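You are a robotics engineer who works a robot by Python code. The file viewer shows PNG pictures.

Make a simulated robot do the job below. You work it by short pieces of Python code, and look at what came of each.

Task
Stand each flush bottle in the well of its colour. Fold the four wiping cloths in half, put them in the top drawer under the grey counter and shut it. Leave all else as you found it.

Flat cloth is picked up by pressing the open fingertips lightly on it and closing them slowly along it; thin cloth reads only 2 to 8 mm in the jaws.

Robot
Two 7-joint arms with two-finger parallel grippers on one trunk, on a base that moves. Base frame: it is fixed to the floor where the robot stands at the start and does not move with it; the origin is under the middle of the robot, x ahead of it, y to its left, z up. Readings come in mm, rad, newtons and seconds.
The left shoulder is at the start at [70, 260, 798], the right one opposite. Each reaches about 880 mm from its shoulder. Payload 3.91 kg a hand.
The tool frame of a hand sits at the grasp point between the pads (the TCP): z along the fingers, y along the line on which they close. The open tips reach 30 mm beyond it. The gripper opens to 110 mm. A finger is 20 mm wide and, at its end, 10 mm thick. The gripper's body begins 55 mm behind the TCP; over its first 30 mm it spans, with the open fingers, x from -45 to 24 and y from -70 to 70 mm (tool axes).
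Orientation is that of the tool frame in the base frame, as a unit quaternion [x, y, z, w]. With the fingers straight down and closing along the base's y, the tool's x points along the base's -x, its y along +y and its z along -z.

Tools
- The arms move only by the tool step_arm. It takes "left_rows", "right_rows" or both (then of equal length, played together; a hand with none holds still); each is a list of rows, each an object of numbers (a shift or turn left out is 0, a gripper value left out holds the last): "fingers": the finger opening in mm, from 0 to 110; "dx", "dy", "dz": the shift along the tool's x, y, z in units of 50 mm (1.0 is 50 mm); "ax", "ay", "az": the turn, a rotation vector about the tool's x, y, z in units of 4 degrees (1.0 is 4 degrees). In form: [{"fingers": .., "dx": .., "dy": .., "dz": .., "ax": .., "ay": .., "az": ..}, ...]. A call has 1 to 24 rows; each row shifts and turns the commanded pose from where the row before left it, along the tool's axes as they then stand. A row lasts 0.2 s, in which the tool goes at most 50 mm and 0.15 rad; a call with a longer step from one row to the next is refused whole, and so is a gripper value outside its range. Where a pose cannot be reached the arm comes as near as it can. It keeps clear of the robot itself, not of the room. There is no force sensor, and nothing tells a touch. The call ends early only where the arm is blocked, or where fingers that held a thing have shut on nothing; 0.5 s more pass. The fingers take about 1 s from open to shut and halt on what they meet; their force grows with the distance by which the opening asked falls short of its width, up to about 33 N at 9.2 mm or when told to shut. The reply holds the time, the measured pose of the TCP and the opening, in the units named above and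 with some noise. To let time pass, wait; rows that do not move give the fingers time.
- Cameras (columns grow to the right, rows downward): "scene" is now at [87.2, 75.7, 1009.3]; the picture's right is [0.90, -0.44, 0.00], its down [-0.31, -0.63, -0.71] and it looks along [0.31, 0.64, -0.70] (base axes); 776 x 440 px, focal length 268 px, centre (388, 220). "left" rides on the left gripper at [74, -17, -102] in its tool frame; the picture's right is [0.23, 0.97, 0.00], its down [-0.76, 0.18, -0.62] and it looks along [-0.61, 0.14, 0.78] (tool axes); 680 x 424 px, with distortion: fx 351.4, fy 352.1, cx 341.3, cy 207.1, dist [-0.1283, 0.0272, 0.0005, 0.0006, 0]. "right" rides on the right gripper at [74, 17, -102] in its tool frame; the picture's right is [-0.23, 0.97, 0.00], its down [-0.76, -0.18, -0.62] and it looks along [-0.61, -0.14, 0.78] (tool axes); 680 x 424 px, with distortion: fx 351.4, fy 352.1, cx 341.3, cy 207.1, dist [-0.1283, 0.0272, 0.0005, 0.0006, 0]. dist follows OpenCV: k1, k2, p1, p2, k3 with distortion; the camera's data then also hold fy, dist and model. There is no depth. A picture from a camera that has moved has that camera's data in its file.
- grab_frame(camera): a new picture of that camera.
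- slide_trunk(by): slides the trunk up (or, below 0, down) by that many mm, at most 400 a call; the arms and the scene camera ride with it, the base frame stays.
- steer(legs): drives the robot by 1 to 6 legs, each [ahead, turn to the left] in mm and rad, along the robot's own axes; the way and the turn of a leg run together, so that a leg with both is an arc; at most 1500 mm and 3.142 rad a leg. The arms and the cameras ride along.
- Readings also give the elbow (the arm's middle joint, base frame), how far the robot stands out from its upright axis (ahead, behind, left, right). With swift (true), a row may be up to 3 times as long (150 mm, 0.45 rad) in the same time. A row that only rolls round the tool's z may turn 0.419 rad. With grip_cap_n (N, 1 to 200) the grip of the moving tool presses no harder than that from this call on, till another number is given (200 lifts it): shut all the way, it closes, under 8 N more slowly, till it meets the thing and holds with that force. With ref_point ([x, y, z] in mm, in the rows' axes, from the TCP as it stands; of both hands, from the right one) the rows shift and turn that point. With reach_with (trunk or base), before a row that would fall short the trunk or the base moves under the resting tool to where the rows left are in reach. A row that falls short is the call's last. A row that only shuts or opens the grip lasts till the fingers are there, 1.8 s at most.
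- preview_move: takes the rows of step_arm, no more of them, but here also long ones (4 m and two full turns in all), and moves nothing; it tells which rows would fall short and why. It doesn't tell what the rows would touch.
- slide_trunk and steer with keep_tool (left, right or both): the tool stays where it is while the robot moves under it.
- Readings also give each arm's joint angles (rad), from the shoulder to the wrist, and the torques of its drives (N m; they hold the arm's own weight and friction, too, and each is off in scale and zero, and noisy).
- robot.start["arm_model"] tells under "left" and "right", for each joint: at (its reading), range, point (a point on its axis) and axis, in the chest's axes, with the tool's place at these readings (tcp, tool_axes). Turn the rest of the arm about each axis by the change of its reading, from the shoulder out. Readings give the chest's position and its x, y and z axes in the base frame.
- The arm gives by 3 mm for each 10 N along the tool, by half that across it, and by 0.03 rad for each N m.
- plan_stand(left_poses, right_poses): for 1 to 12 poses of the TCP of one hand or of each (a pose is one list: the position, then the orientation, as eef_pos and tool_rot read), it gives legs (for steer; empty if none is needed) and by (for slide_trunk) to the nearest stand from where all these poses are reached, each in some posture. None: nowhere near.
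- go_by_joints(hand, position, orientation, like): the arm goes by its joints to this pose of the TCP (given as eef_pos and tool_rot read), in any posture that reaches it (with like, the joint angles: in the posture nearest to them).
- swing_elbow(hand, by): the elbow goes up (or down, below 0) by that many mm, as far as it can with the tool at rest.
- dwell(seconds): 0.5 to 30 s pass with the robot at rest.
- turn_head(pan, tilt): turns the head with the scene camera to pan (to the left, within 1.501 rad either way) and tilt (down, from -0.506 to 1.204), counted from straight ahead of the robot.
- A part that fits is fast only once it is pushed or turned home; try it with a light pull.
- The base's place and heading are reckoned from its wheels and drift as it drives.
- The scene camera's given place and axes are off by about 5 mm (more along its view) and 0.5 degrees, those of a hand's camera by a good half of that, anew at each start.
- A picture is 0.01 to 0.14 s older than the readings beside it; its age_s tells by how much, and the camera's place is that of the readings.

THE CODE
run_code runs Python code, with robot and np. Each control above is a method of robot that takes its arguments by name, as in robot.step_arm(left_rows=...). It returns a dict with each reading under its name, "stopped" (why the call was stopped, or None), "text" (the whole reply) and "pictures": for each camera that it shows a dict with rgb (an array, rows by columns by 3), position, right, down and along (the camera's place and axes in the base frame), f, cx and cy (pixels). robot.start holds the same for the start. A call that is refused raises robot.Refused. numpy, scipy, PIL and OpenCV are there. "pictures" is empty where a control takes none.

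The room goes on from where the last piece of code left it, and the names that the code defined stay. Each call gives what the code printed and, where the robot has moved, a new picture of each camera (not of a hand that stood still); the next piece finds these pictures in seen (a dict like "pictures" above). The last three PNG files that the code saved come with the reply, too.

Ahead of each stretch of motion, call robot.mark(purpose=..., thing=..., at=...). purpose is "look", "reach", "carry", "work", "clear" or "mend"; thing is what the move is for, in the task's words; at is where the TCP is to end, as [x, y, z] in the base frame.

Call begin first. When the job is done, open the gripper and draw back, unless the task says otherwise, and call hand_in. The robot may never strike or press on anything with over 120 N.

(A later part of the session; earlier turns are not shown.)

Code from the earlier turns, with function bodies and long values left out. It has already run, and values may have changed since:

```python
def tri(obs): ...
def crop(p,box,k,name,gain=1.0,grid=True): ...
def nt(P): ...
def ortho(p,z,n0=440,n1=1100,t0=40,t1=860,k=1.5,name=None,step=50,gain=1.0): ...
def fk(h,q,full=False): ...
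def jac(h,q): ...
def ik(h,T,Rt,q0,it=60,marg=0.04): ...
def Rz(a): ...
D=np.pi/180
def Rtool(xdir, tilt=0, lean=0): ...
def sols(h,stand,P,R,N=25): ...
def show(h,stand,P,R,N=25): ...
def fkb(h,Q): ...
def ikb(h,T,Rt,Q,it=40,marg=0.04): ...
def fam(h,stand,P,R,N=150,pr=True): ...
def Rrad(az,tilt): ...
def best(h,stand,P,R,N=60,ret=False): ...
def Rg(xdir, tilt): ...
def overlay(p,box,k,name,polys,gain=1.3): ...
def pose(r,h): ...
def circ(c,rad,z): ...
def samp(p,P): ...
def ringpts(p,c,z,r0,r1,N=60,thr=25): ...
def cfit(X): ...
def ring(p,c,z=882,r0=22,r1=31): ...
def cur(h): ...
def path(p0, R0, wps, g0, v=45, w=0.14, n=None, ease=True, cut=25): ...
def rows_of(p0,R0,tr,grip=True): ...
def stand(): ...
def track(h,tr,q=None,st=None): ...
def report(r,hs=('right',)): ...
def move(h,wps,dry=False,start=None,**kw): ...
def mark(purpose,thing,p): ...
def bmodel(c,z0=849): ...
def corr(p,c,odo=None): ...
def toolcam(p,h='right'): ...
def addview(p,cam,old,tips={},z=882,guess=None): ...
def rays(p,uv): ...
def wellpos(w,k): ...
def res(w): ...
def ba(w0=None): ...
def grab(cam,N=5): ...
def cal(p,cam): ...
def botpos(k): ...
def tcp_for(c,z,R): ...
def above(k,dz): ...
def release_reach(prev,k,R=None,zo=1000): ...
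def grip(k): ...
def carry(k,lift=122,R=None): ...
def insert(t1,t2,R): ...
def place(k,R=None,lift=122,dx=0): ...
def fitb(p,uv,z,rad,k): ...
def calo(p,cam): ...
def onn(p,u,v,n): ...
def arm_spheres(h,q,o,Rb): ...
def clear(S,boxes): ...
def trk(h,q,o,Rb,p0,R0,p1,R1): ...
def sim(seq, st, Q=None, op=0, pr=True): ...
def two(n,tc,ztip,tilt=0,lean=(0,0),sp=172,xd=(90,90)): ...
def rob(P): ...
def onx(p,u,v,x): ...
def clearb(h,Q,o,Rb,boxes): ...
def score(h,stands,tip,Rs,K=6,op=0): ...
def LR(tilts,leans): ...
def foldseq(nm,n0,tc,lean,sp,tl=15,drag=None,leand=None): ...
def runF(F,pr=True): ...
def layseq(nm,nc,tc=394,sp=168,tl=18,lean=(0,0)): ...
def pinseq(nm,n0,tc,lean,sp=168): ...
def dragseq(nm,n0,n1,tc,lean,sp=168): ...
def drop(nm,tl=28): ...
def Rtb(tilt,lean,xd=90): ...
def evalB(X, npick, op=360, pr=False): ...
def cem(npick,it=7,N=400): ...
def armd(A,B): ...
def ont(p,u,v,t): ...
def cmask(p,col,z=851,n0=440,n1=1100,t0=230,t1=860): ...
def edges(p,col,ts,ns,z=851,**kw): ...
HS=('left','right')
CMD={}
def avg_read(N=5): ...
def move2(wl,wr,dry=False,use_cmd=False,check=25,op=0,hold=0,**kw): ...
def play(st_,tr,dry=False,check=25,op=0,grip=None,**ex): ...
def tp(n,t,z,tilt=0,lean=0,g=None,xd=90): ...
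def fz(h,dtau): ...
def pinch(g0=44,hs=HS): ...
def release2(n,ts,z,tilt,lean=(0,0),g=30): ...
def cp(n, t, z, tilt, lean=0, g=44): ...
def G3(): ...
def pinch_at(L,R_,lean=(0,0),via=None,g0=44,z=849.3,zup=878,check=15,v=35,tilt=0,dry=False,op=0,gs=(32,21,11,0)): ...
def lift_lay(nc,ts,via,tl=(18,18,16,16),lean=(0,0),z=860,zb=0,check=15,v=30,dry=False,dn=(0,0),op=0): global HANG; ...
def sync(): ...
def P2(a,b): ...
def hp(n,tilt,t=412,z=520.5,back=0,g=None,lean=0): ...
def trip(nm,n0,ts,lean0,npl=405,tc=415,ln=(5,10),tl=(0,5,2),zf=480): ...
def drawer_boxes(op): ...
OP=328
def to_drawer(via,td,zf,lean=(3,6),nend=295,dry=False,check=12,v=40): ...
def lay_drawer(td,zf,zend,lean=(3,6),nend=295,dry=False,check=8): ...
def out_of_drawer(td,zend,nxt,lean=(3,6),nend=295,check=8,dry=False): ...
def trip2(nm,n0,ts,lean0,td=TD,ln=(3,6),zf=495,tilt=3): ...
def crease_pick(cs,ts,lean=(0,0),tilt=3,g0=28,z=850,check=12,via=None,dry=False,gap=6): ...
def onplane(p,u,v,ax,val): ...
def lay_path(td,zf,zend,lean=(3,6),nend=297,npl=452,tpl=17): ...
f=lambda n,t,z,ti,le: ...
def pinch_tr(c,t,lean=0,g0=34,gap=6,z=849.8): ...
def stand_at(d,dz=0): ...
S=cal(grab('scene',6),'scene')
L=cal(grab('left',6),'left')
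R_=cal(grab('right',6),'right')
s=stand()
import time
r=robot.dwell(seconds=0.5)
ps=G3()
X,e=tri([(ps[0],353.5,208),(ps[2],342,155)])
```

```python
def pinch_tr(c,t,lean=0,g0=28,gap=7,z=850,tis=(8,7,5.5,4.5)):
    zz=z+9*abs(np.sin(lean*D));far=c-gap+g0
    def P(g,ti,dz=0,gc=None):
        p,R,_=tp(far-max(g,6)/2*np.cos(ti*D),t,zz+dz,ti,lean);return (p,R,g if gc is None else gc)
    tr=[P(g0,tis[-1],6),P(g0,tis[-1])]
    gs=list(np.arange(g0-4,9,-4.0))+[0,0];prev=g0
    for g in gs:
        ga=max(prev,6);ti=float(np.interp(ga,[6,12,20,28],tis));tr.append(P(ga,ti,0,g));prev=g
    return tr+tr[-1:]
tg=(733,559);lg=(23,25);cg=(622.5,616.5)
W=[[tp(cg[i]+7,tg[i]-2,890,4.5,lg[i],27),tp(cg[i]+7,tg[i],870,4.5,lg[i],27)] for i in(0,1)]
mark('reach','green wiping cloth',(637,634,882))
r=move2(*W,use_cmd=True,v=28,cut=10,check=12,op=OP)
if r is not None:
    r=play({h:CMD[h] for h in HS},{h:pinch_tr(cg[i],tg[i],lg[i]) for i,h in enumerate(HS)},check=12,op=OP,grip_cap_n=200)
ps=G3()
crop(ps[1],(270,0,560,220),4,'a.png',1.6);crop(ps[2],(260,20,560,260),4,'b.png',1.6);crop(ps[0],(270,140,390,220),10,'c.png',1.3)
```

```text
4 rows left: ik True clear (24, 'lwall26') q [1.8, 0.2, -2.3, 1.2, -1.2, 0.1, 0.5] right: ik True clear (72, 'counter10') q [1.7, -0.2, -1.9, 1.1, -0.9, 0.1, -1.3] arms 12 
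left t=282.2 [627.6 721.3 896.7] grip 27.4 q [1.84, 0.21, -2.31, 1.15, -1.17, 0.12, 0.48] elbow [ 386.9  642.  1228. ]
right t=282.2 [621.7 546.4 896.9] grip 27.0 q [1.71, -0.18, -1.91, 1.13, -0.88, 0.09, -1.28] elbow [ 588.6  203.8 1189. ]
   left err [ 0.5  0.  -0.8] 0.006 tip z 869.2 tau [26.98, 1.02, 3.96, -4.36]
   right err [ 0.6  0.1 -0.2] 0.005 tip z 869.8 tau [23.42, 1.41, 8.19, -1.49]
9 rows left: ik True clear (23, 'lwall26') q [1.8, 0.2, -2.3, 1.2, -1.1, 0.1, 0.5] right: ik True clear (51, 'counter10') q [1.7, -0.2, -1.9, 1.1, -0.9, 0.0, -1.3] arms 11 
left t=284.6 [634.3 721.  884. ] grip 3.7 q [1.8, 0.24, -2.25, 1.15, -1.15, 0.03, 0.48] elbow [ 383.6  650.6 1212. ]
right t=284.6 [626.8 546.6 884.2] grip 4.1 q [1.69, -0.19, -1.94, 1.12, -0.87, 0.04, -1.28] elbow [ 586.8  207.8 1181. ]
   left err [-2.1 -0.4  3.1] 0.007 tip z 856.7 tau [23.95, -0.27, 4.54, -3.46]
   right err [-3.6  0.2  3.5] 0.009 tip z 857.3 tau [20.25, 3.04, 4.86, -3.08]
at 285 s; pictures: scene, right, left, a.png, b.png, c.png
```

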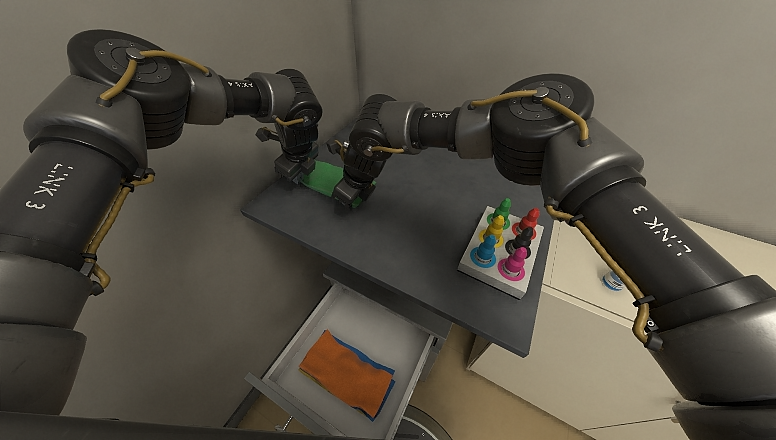

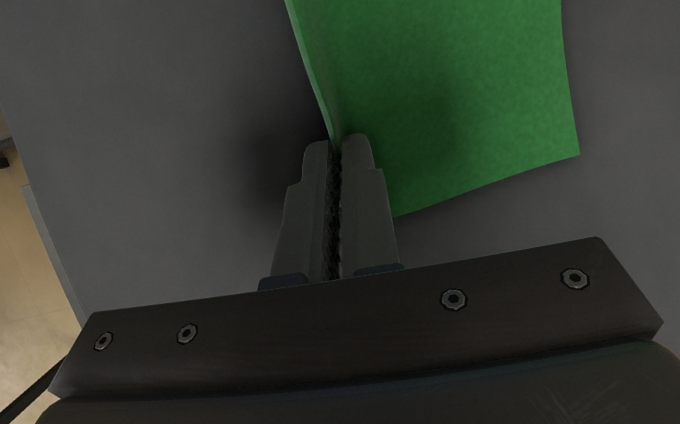

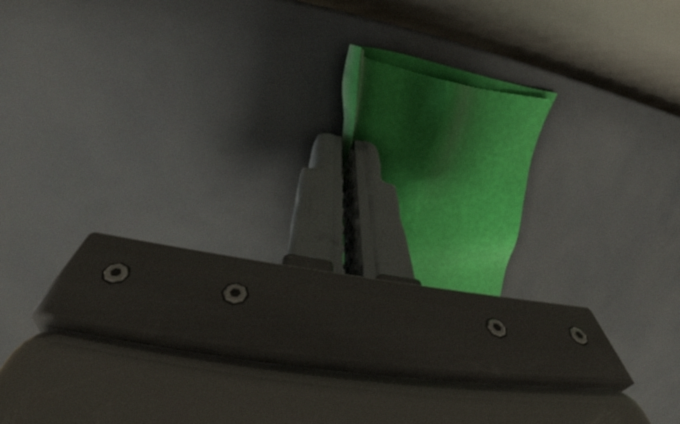

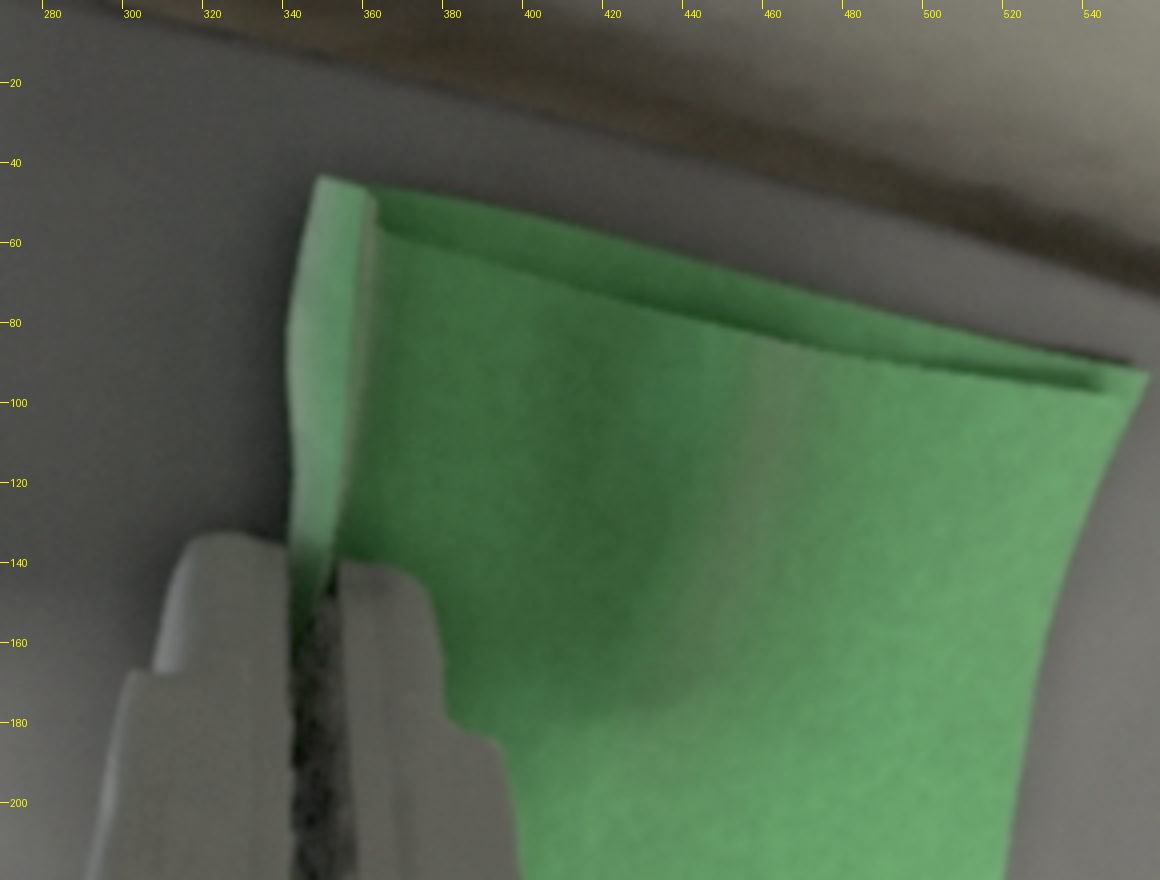

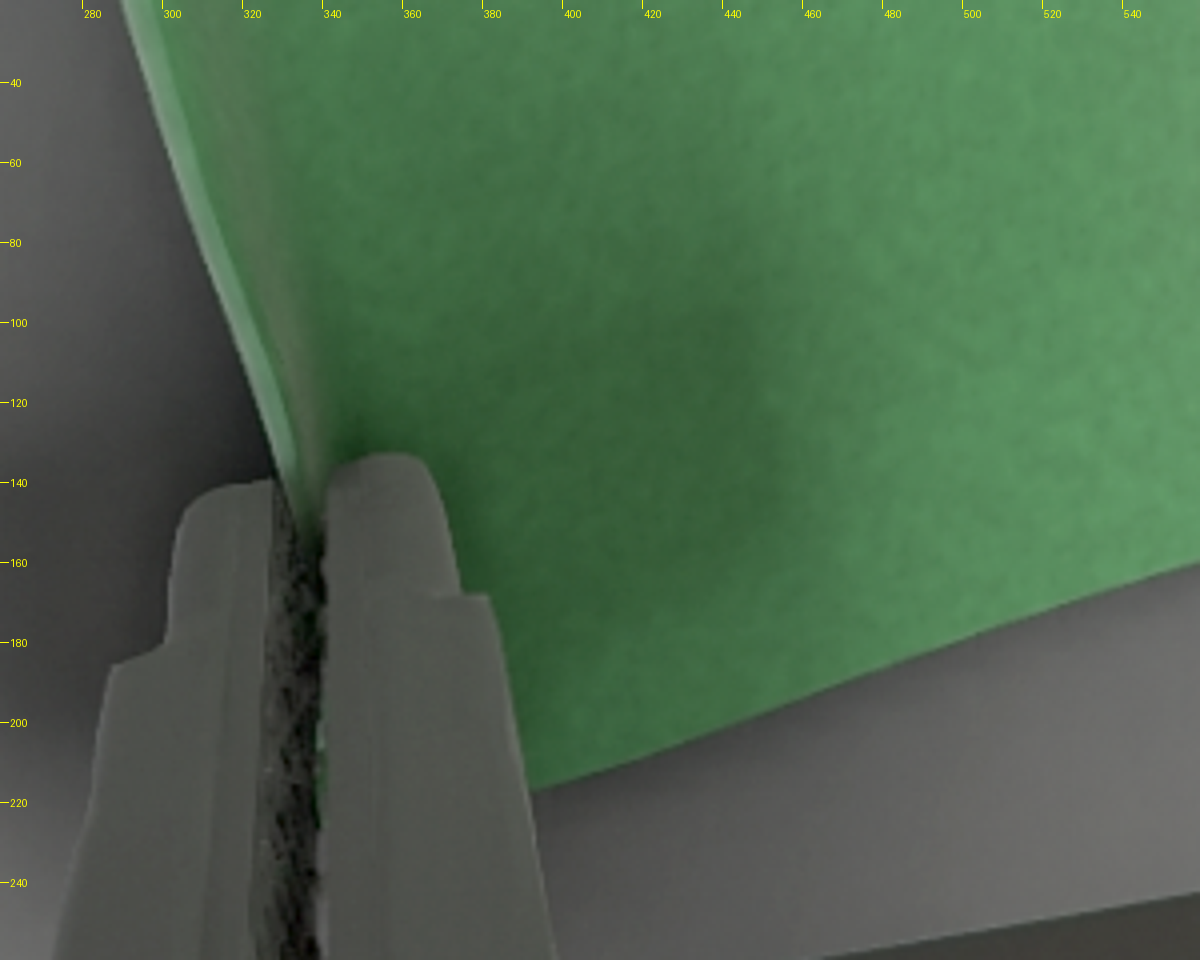

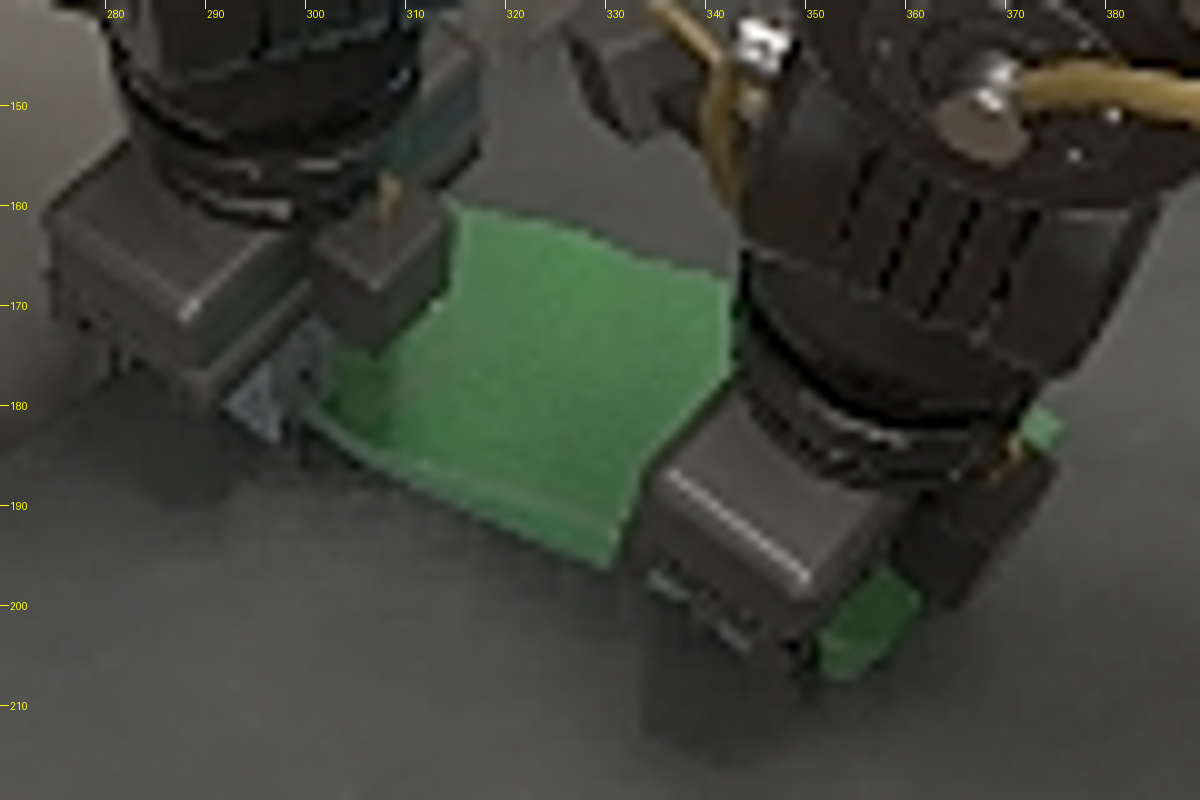

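```python
mark('carry','green wiping cloth',(383,420,1025))
tr={}
for i,h in enumerate(HS):
    n0=cg[i]+18
    tr[h]=[(*tp(n0+dn+(0,1)[i]*min(k,4)*1.2,tg[i]+dt,z,ti,lg[i]-dl)[:2],0) for k,(dn,dt,z,ti,dl) in enumerate(((-1,0,859,8,0),(0,0,870,8,0),(4,0,890,9,0),(10,-1,918,10,0),(13,-3,948,11,0),(10,-8,976,12,0),(2,-18,992,12,1),(-4,-25,996,12,1)))]
r=play({h:CMD[h] for h in HS},tr,check=12,op=OP)
time.sleep(0.5);ps=G3()
crop(ps[0],(260,110,400,220),9,'c.png',1.3)
```

```text
8 rows left: ik True clear (22, 'lwall26') q [2.0, 0.3, -2.2, 1.3, -1.3, 0.1, 0.5] right: ik True clear (56, 'counter10') q [2.0, -0.1, -1.8, 1.3, -1.1, 0.1, -1.2] arms 8 
left t=286.8 [ 630.4  697.8 1023.1] grip 3.0 q [2.05, 0.29, -2.16, 1.31, -1.28, 0.13, 0.49] elbow [ 348.9  651.4 1304. ]
right t=286.8 [ 629.6  522.1 1022.9] grip 3.0 q [1.95, -0.13, -1.81, 1.27, -1.07, 0.11, -1.17] elbow [ 580.2  180.4 1279. ]
   left err [ 0.2  0.8 -0.1] 0.007 tip z 995.8 tau [24.31, -0.23, 4.7, -5.09]
   right err [0.5 0.1 0.1] 0.006 tip z 996.1 tau [21.46, 2.87, 8.18, -2.95]
at 288 s; pictures: scene, right, left, c.png
```

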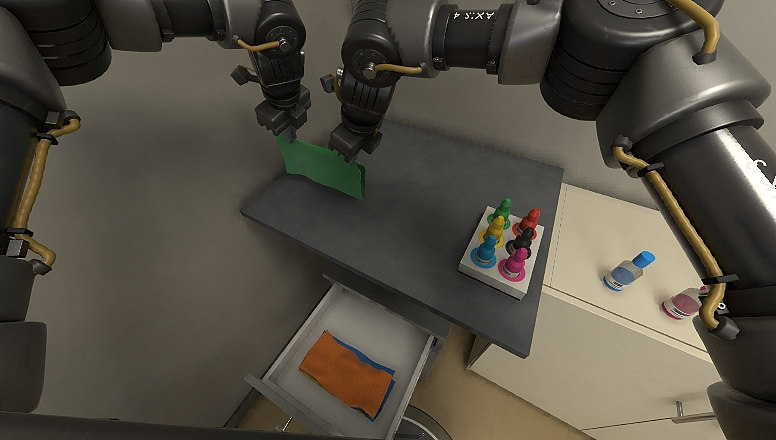

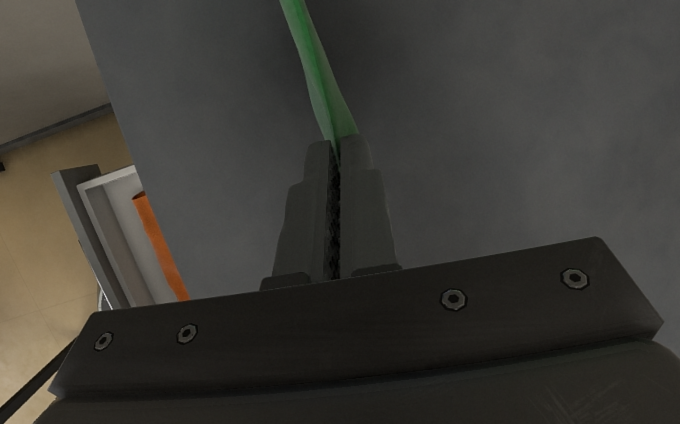

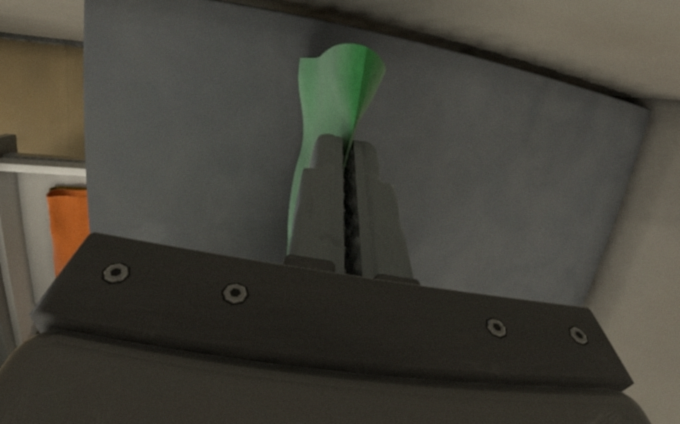

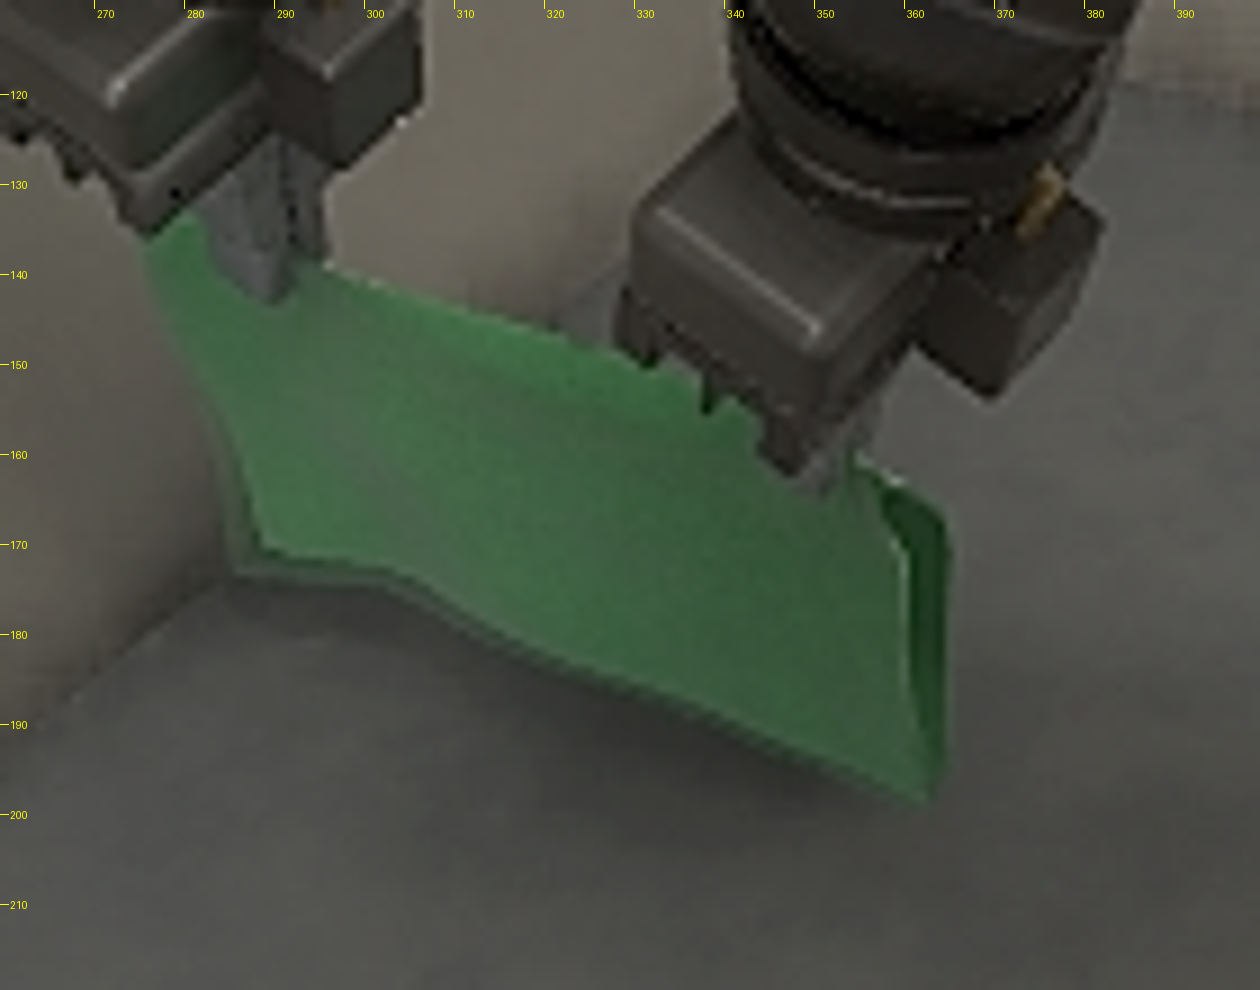

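```python
s=stand();S1=(s[0][0],s[0][1],np.degrees(np.arctan2(s[1][1,0],s[1][0,0])),s[0][2])
def back(d,dz=0): return (S1[0]-d*np.cos(S1[2]*D),S1[1]-d*np.sin(S1[2]*D),S1[2],S1[3]+dz)
t2=(501,327)
for d,le in((100,(6,8)),(100,(10,12)),(120,(10,12)),(120,(14,16)),(140,(14,16))):
    print(d,le);sh=(d*np.cos(S1[2]*D),d*np.sin(S1[2]*D))
    Q1=sim([('front',*f(383+sh[0],(t2[0]+sh[1],t2[1]+sh[1]),996,2,le))],S1,op=OP)
    sim([('d1',*f(380,t2,885,0,le)),('d2',*f(388,t2,740,7,le)),('d3',*f(440,t2,655,15,le)),('d3',*f(450,t2,630,17,le)),('l1',*f(385,t2,597,10,le)),('lay',*f(298,t2,522,2,le))],back(d),Q=Q1,op=OP)
```

```text
100 (6, 8)
front          l ok  [2.1,0.4,-1.9,2.0,-1.4,0.4,1.1]        49 lwall4      | r ok  [2.0,0.0,-1.6,2.0,-1.3,0.3,-0.7]      158 bottles14   | arms 32
d1             l ok  [1.9,0.4,-2.0,2.0,-1.3,0.1,1.2]        85 lwall4      | r ok  [1.8,-0.0,-1.7,2.0,-1.2,0.0,-0.7]     114 counter14   | arms 33
d2             l ok  [1.6,0.4,-2.1,2.0,-1.1,-0.3,1.1]       25 counter20   | r ok  [1.6,-0.1,-2.0,1.9,-1.2,-0.3,-0.7]     25 counter14   | arms 32
d3             l ok  [1.4,0.4,-2.1,1.7,-0.9,-0.5,0.8]       12 counter20   | r ok  [1.4,-0.1,-2.2,1.6,-1.1,-0.5,-0.9]     12 counter20   | arms 31
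d3             l ok  [1.4,0.4,-2.1,1.6,-0.8,-0.5,0.8]       29 counter8    | r ok  [1.4,-0.2,-2.2,1.5,-1.0,-0.5,-1.0]     29 counter8    | arms 30
l1             l ok  [1.3,0.4,-2.2,1.7,-0.8,-0.5,0.8]       49 counter7    | r ok  [1.3,-0.2,-2.2,1.5,-1.0,-0.5,-1.0]     45 counter7    | arms 31
lay            l ok  [1.1,0.4,-2.2,1.6,-0.8,-0.5,0.8]       22 dfront10    | r ok  [1.1,-0.3,-2.3,1.4,-0.8,-0.5,-1.1]     20 dfront10    | arms 32
100 (10, 12)
front          l ok  [2.1,0.4,-1.9,2.1,-1.4,0.3,1.2]        63 lwall4      | r ok  [2.0,0.1,-1.6,2.1,-1.3,0.2,-0.6]      151 bottles14   | arms 26
d1             l ok  [1.9,0.4,-2.0,2.1,-1.3,0.1,1.2]       100 lwall4      | r ok  [1.8,0.0,-1.7,2.1,-1.2,-0.0,-0.7]     110 counter14   | arms 27
d2             l ok  [1.6,0.3,-2.1,2.0,-1.2,-0.3,1.2]       25 counter14   | r ok  [1.5,-0.1,-2.0,1.9,-1.1,-0.4,-0.7]     25 counter14   | arms 25
d3             l ok  [1.4,0.3,-2.2,1.7,-0.9,-0.5,0.9]       12 counter20   | r ok  [1.4,-0.1,-2.1,1.7,-1.0,-0.6,-0.9]     12 counter20   | arms 24
d3             l ok  [1.4,0.3,-2.2,1.6,-0.8,-0.6,0.8]       29 counter8    | r ok  [1.3,-0.1,-2.2,1.6,-1.0,-0.6,-1.0]     29 counter8    | arms 23
l1             l ok  [1.3,0.3,-2.2,1.7,-0.9,-0.6,0.9]       44 counter7    | r ok  [1.2,-0.1,-2.2,1.6,-0.9,-0.6,-1.0]     38 counter7    | arms 25
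lay            l ok  [1.1,0.3,-2.3,1.6,-0.9,-0.6,0.9]       18 dfront10    | r ok  [1.0,-0.2,-2.3,1.4,-0.7,-0.6,-1.1]     17 dfront10    | arms 26
120 (10, 12)
front          l ok  [2.1,0.4,-1.9,2.0,-1.4,0.3,1.1]        64 lwall26     | r ok  [2.0,0.1,-1.6,2.0,-1.3,0.2,-0.7]      152 bottles14   | arms 26
d1             l ok  [1.9,0.3,-2.0,2.0,-1.3,0.1,1.1]       111 lwall4      | r ok  [1.8,0.0,-1.7,2.0,-1.2,-0.0,-0.7]     110 counter14   | arms 27
d2             l ok  [1.6,0.3,-2.1,1.9,-1.2,-0.3,1.1]       25 counter14   | r ok  [1.5,-0.1,-2.0,1.9,-1.1,-0.4,-0.8]     25 counter14   | arms 25
d3             l ok  [1.4,0.3,-2.2,1.6,-0.9,-0.5,0.8]       12 counter20   | r ok  [1.4,-0.1,-2.1,1.6,-1.0,-0.5,-1.0]     12 counter20   | arms 24
d3             l ok  [1.4,0.3,-2.2,1.6,-0.8,-0.5,0.8]       29 counter8    | r ok  [1.3,-0.1,-2.2,1.5,-0.9,-0.6,-1.1]     29 counter8    | arms 23
l1             l ok  [1.3,0.3,-2.2,1.6,-0.9,-0.5,0.8]       48 counter7    | r ok  [1.3,-0.1,-2.2,1.5,-0.9,-0.6,-1.1]     39 counter7    | arms 25
lay            l ok  [1.2,0.3,-2.3,1.5,-0.8,-0.5,0.8]       18 dfront10    | r ok  [1.1,-0.2,-2.2,1.4,-0.7,-0.5,-1.2]     17 dfront10    | arms 26
120 (14, 16)
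front          l ok  [2.1,0.3,-1.9,2.0,-1.4,0.3,1.1]        66 lwall26     | r ok  [2.0,0.1,-1.6,2.0,-1.2,0.2,-0.7]      145 bottles14   | arms 21
d1             l ok  [1.9,0.3,-2.0,2.0,-1.4,0.1,1.2]       108 counter14   | r ok  [1.8,0.1,-1.7,2.1,-1.1,-0.1,-0.7]     106 counter14   | arms 22
d2             l ok  [1.6,0.3,-2.1,1.9,-1.2,-0.3,1.2]       24 counter14   | r ok  [1.5,-0.0,-2.0,1.9,-1.1,-0.5,-0.8]     24 counter14   | arms 19
d3             l ok  [1.4,0.2,-2.2,1.6,-1.0,-0.5,0.9]       12 counter20   | r ok  [1.4,-0.0,-2.1,1.7,-0.9,-0.6,-1.0]     12 counter20   | arms 17
d3             l ok  [1.4,0.2,-2.2,1.5,-0.9,-0.5,0.8]       29 counter8    | r ok  [1.3,-0.0,-2.2,1.6,-0.9,-0.7,-1.1]     26 counter7    | arms 17
l1             l ok  [1.3,0.2,-2.2,1.6,-0.9,-0.5,0.9]       43 counter7    | r ok  [1.2,-0.1,-2.2,1.6,-0.8,-0.6,-1.1]     31 counter7    | arms 19
lay            l ok  [1.2,0.3,-2.3,1.5,-0.9,-0.5,0.9]       16 dfront10    | r ok  [1.0,-0.1,-2.2,1.4,-0.6,-0.6,-1.3]     14 dfront10    | arms 21
140 (14, 16)
front          l ok  [2.1,0.3,-1.9,1.9,-1.4,0.3,1.0]        69 lwall26     | r ok  [2.0,0.1,-1.6,2.0,-1.2,0.2,-0.8]      148 bottles14   | arms 21
d1             l ok  [1.9,0.3,-2.0,1.9,-1.4,0.1,1.1]       108 counter14   | r ok  [1.8,0.1,-1.8,2.0,-1.1,-0.1,-0.8]     106 counter14   | arms 22
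d2             l ok  [1.6,0.3,-2.1,1.8,-1.2,-0.3,1.1]       24 counter14   | r ok  [1.5,0.0,-2.0,1.8,-1.0,-0.4,-0.9]      24 counter14   | arms 19
d3             l ok  [1.4,0.2,-2.2,1.5,-0.9,-0.5,0.9]       12 counter20   | r ok  [1.4,-0.0,-2.1,1.6,-0.9,-0.6,-1.1]     12 counter20   | arms 17
d3             l ok  [1.4,0.2,-2.2,1.5,-0.8,-0.5,0.8]       29 counter8    | r ok  [1.3,-0.0,-2.2,1.5,-0.8,-0.6,-1.2]     28 counter7    | arms 17
l1             l ok  [1.3,0.2,-2.2,1.5,-0.9,-0.5,0.9]       48 counter7    | r ok  [1.2,-0.1,-2.2,1.5,-0.8,-0.6,-1.2]     33 counter7    | arms 19
lay            l ok  [1.2,0.2,-2.3,1.5,-0.9,-0.5,0.9]       16 dfront10    | r ok  [1.0,-0.1,-2.2,1.4,-0.6,-0.5,-1.3]     14 dfront10    | arms 21
at 288 s; pictures: none, as the robot has not moved
```

```python
lgd=(7,8.5);td=(501,326.5)
wl=[tp(474,td[0]+42,996,2,lgd[0])];wr=[tp(474,td[1]+42,996,2,lgd[1])]
r=move2(wl,wr,use_cmd=True,v=36,cut=20,check=12,op=OP)
if r is not None:
    r=robot.steer(legs=[[-102,0]]);r=robot.dwell(seconds=0.5);report(r,HS);sync()
    s=stand();print(s[0],np.degrees(np.arctan2(s[1][1,0],s[1][0,0])))
    time.sleep(1.0);ps=G3()
    crop(ps[0],(260,170,440,320),7,'c.png',1.4);ortho(ps[0],503,180,560,200,640,2,'o.png')
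```

```text
8 rows left: ik True clear (53, 'lwall26') q [2.1, 0.4, -1.9, 2.1, -1.4, 0.3, 1.1] right: ik True clear (156, 'bottles14') q [2.0, 0.0, -1.6, 2.0, -1.3, 0.3, -0.7] arms 10 
left t=290.4 [ 472.9  539.9 1025.2] grip 3.0 q [2.26, 0.38, -2.06, 2.07, -1.19, 0.38, 1.16] elbow [ 291.5  660.3 1367. ]
right t=290.4 [ 473.2  364.6 1025.4] grip 3.0 q [2.09, 0.02, -1.66, 2.01, -1.2, 0.29, -0.64] elbow [ 587.4  123.6 1333. ]
   left err [-0.   0.5 -0.6] 0.007 tip z 995.4 tau [18.43, -0.19, 4.85, -4.43]
   right err [ 0.3  0.6 -0.3] 0.005 tip z 995.8 tau [16.84, 2.65, 7.67, -2.22]
left t=292.9 [ 380.2  494.9 1025.2] grip 3.0 q [2.26, 0.38, -2.06, 2.06, -1.19, 0.38, 1.16] elbow [ 199.1  616.  1366. ]
right t=292.9 [ 380.1  319.8 1025.4] grip 3.0 q [2.09, 0.02, -1.66, 2.01, -1.2, 0.29, -0.64] elbow [ 494.    79.6 1333. ]
[  31.6  125.6 1147.5] 24.835919120176385
at 294 s; pictures: scene, right, left, c.png, o.png
```

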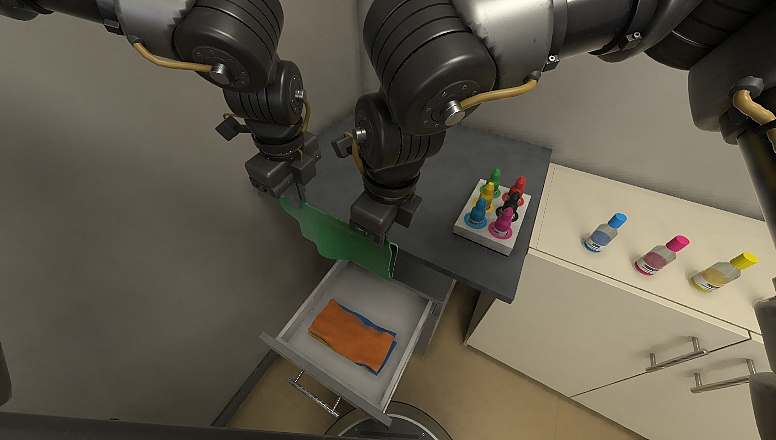

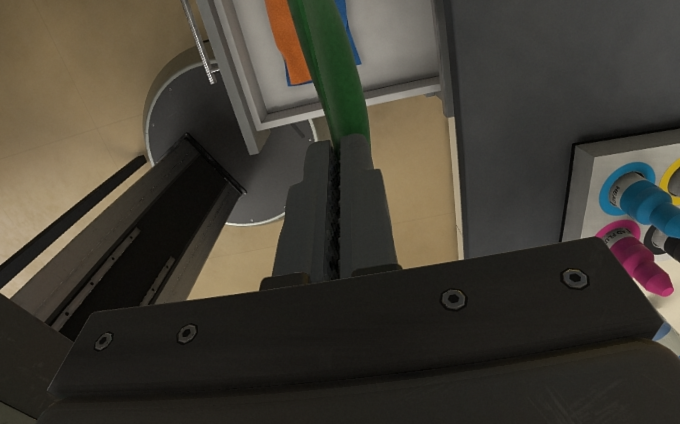

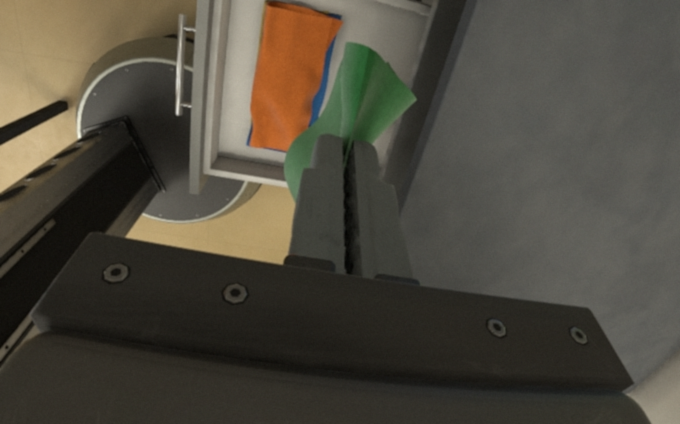

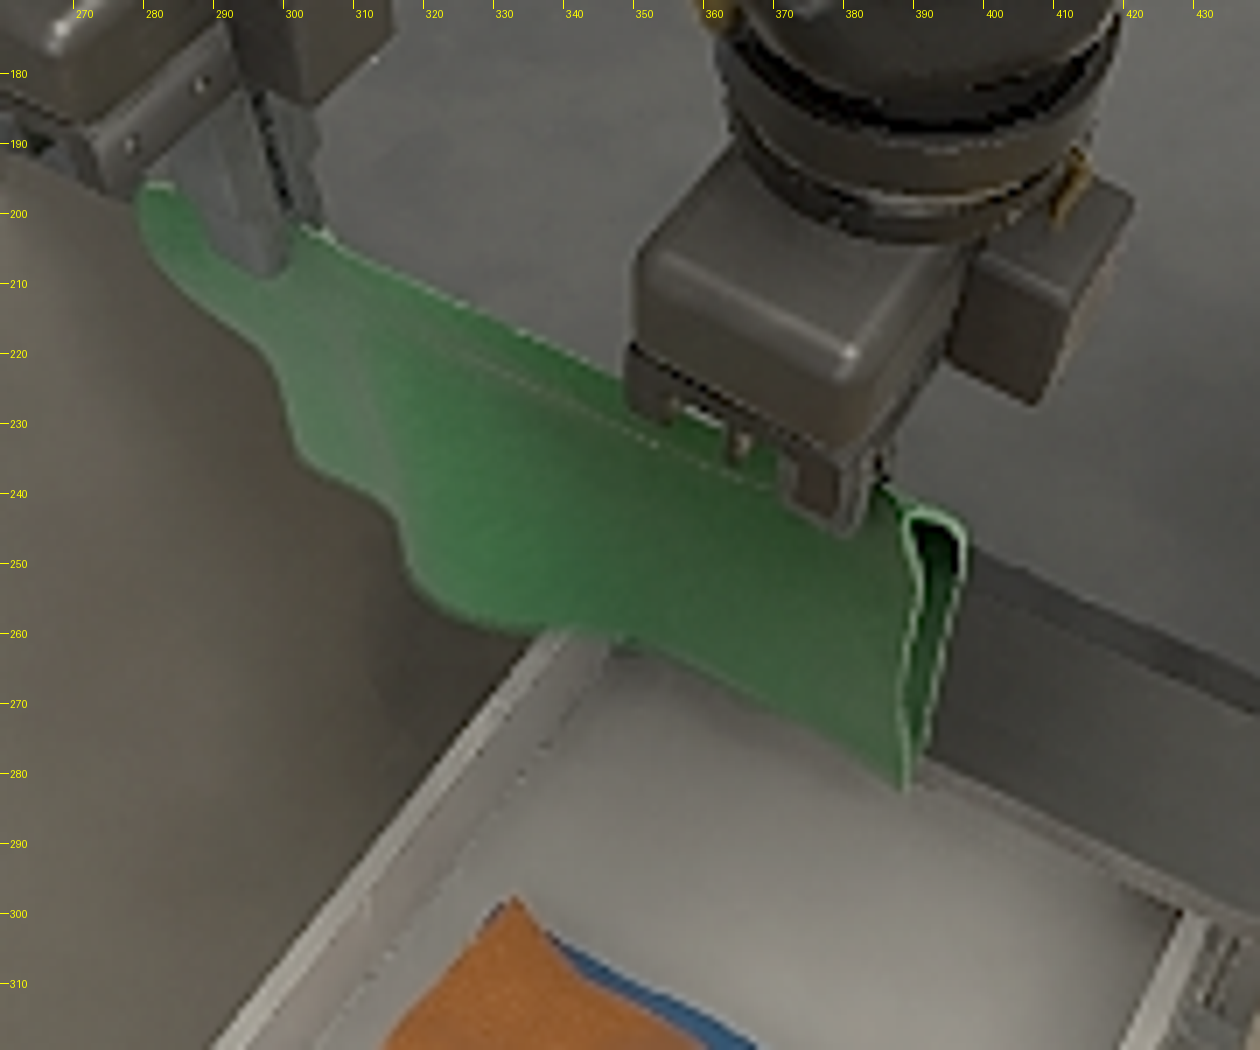

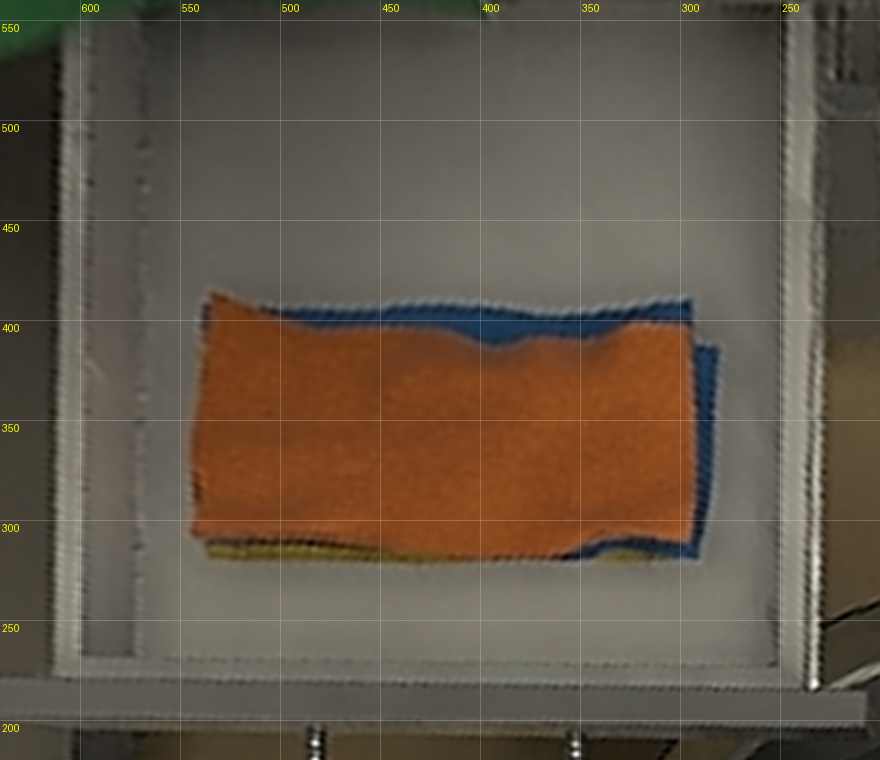

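```python
td=(499,324.5);zf=502
def gp(n_,z,ti,le,sl): return (tp(n_,td[0],z-sl/2,ti,le[0]),tp(n_,td[1]+(175-np.sqrt(175**2-sl**2)),z+sl/2,ti,le[1]))
A=[gp(380,zf+380,0,(12,12.5),8),gp(386,zf+240,7,(14,14),14),gp(432,zf+160,15,(14,14),16),gp(450,zf+128,17,(14,14),16)]
Bw=[gp(420,zf+108,14,(14,14),15),gp(385,zf+90,10,(13,13),12),gp(345,zf+60,6,(11,11),8),gp(314,zf+33,3,(9,9.5),3),gp(297,zf+21,2,(8,9),0)]
U=lambda W:([w[0] for w in W],[w[1] for w in W])
move2(*U(A),use_cmd=True,v=38,cut=25,check=12,op=OP,dry=True)
move2(*U(A+Bw),use_cmd=True,v=32,cut=15,check=8,op=OP,dry=True)
```

```text
12 rows left: ik True clear (15, 'counter21') q [1.4, 0.2, -2.4, 1.6, -0.8, -0.5, 1.0] right: ik True clear (7, 'counter21') q [1.4, -0.1, -2.2, 1.6, -0.9, -0.6, -1.0] arms 6 
NOT RUN
19 rows left: ik True clear (12, 'counter21') q [1.2, 0.3, -2.5, 1.6, -0.7, -0.5, 0.9] right: ik True clear (6, 'counter21') q [1.1, -0.2, -2.3, 1.4, -0.8, -0.5, -1.1] arms 10 
NOT RUN
at 294 s; pictures: scene
```

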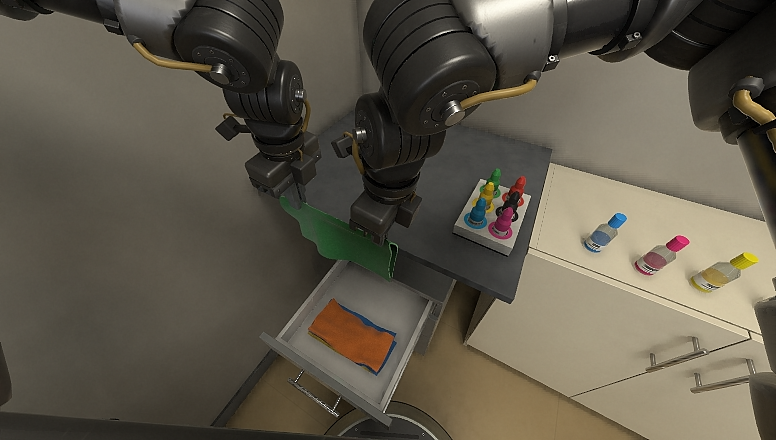

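```python
A=[gp(378,zf+380,0,(11,13),8),gp(382,zf+240,7,(13,15),14),gp(419,zf+158,14,(13,15),16),gp(443,zf+124,16,(13,15),16)]
Bw=[gp(416,zf+107,14,(13,15),15),gp(383,zf+89,10,(12,14),12),gp(345,zf+60,6,(10,12),8),gp(314,zf+33,3,(8,10),3),gp(297,zf+21,2,(7,9),0)]
move2(*U(A+Bw),use_cmd=True,v=32,cut=15,check=8,op=OP,dry=True)
mark('carry','green wiping cloth',(297,412,553))
r=move2(*U(A),use_cmd=True,v=36,cut=22,check=12,op=OP)
time.sleep(0.6);ps=G3()
crop(ps[0],(290,250,430,380),8,'c.png',1.4)
```

```text
19 rows left: ik True clear (20, 'counter21') q [1.2, 0.3, -2.5, 1.6, -0.7, -0.5, 0.9] right: ik True clear (16, 'counter21') q [1.1, -0.2, -2.3, 1.4, -0.8, -0.5, -1.1] arms 15 
12 rows left: ik True clear (24, 'counter21') q [1.4, 0.2, -2.4, 1.6, -0.8, -0.5, 1.0] right: ik True clear (16, 'counter21') q [1.4, -0.1, -2.2, 1.7, -0.9, -0.6, -1.0] arms 12 
left t=297.3 [434.3 492.6 646. ] grip 3.0 q [1.35, 0.25, -2.19, 1.59, -0.89, -0.58, 0.86] elbow [ 283.2  604.8 1048. ]
right t=297.3 [434.2 317.6 662.4] grip 3.0 q [1.33, -0.06, -2.17, 1.65, -0.92, -0.66, -1.0] elbow [ 511.9  114.6 1042. ]
   left err [-0.5  0.  -0.1] 0.002 tip z 617.9 tau [22.5, 1.16, 4.98, 0.4]
   right err [-0.5 -0.2  0.5] 0.005 tip z 634.6 tau [19.51, -2.34, 7.29, 1.49]
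at 298 s; pictures: scene, right, left, c.png
```

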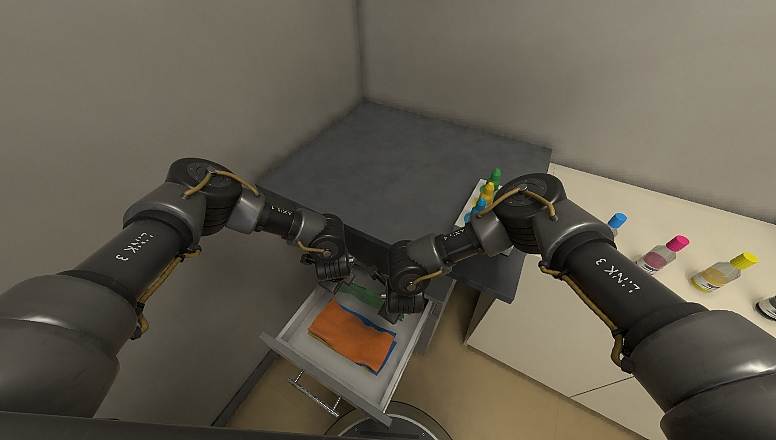

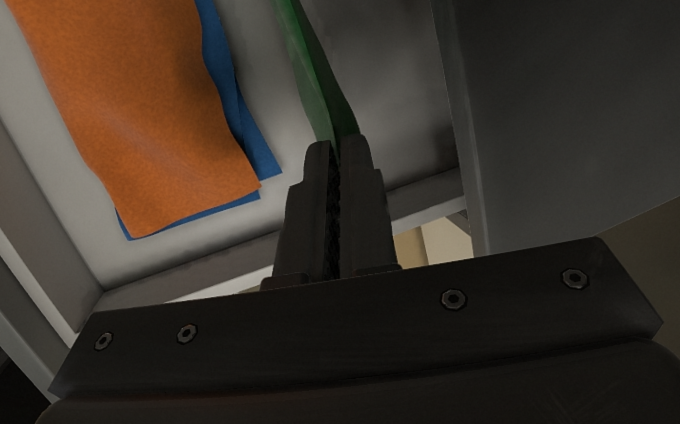

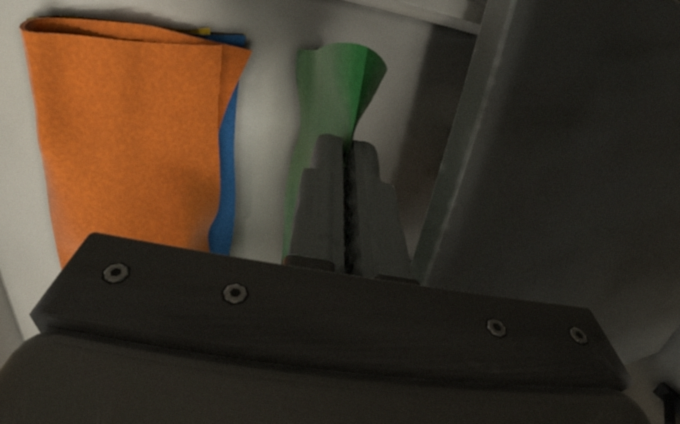

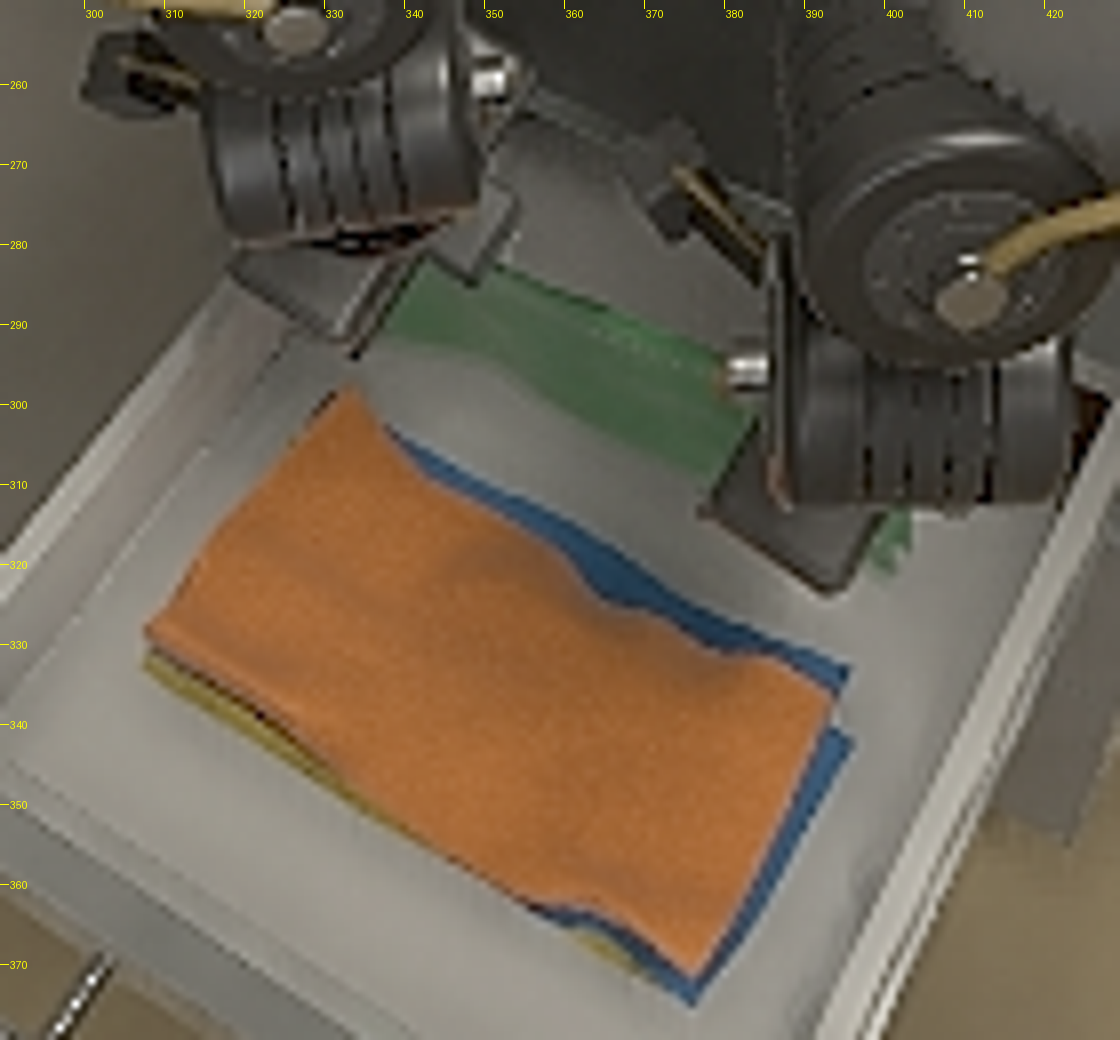

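```python
Bw=[gp(418,zf+106,14,(13,15),15),gp(386,zf+88,10,(12,14),12),gp(348,zf+60,6,(10,12),8),gp(317,zf+34,3,(8,10),3),gp(300,zf+22,2,(7,9),0)]
r=move2(*U(Bw),use_cmd=True,v=22,cut=12,check=8,op=OP)
ps=G3()
crop(ps[0],(290,280,430,400),8,'c.png',1.4)
```

```text
9 rows left: ik True clear (24, 'dfront10') q [1.2, 0.4, -2.3, 1.6, -0.8, -0.5, 0.8] right: ik True clear (22, 'dfront10') q [1.0, -0.2, -2.2, 1.4, -0.8, -0.5, -1.1] arms 12 
left t=300.5 [299.  494.7 553.9] grip 3.0 q [1.1, 0.4, -2.13, 1.59, -0.87, -0.56, 0.74] elbow [215.3 634.6 969. ]
right t=300.5 [298.9 319.4 554. ] grip 3.0 q [0.98, -0.17, -2.12, 1.37, -0.88, -0.59, -1.22] elbow [436.9 124.6 929. ]
   left err [ 0.1 -0.6  0.1] 0.004 tip z 524.1 tau [18.65, 2.27, 3.46, 1.44]
   right err [-0.  -0.4  0.4] 0.008 tip z 524.4 tau [15.15, -5.43, 6.55, 3.42]
at 301 s; pictures: scene, right, left, c.png
```

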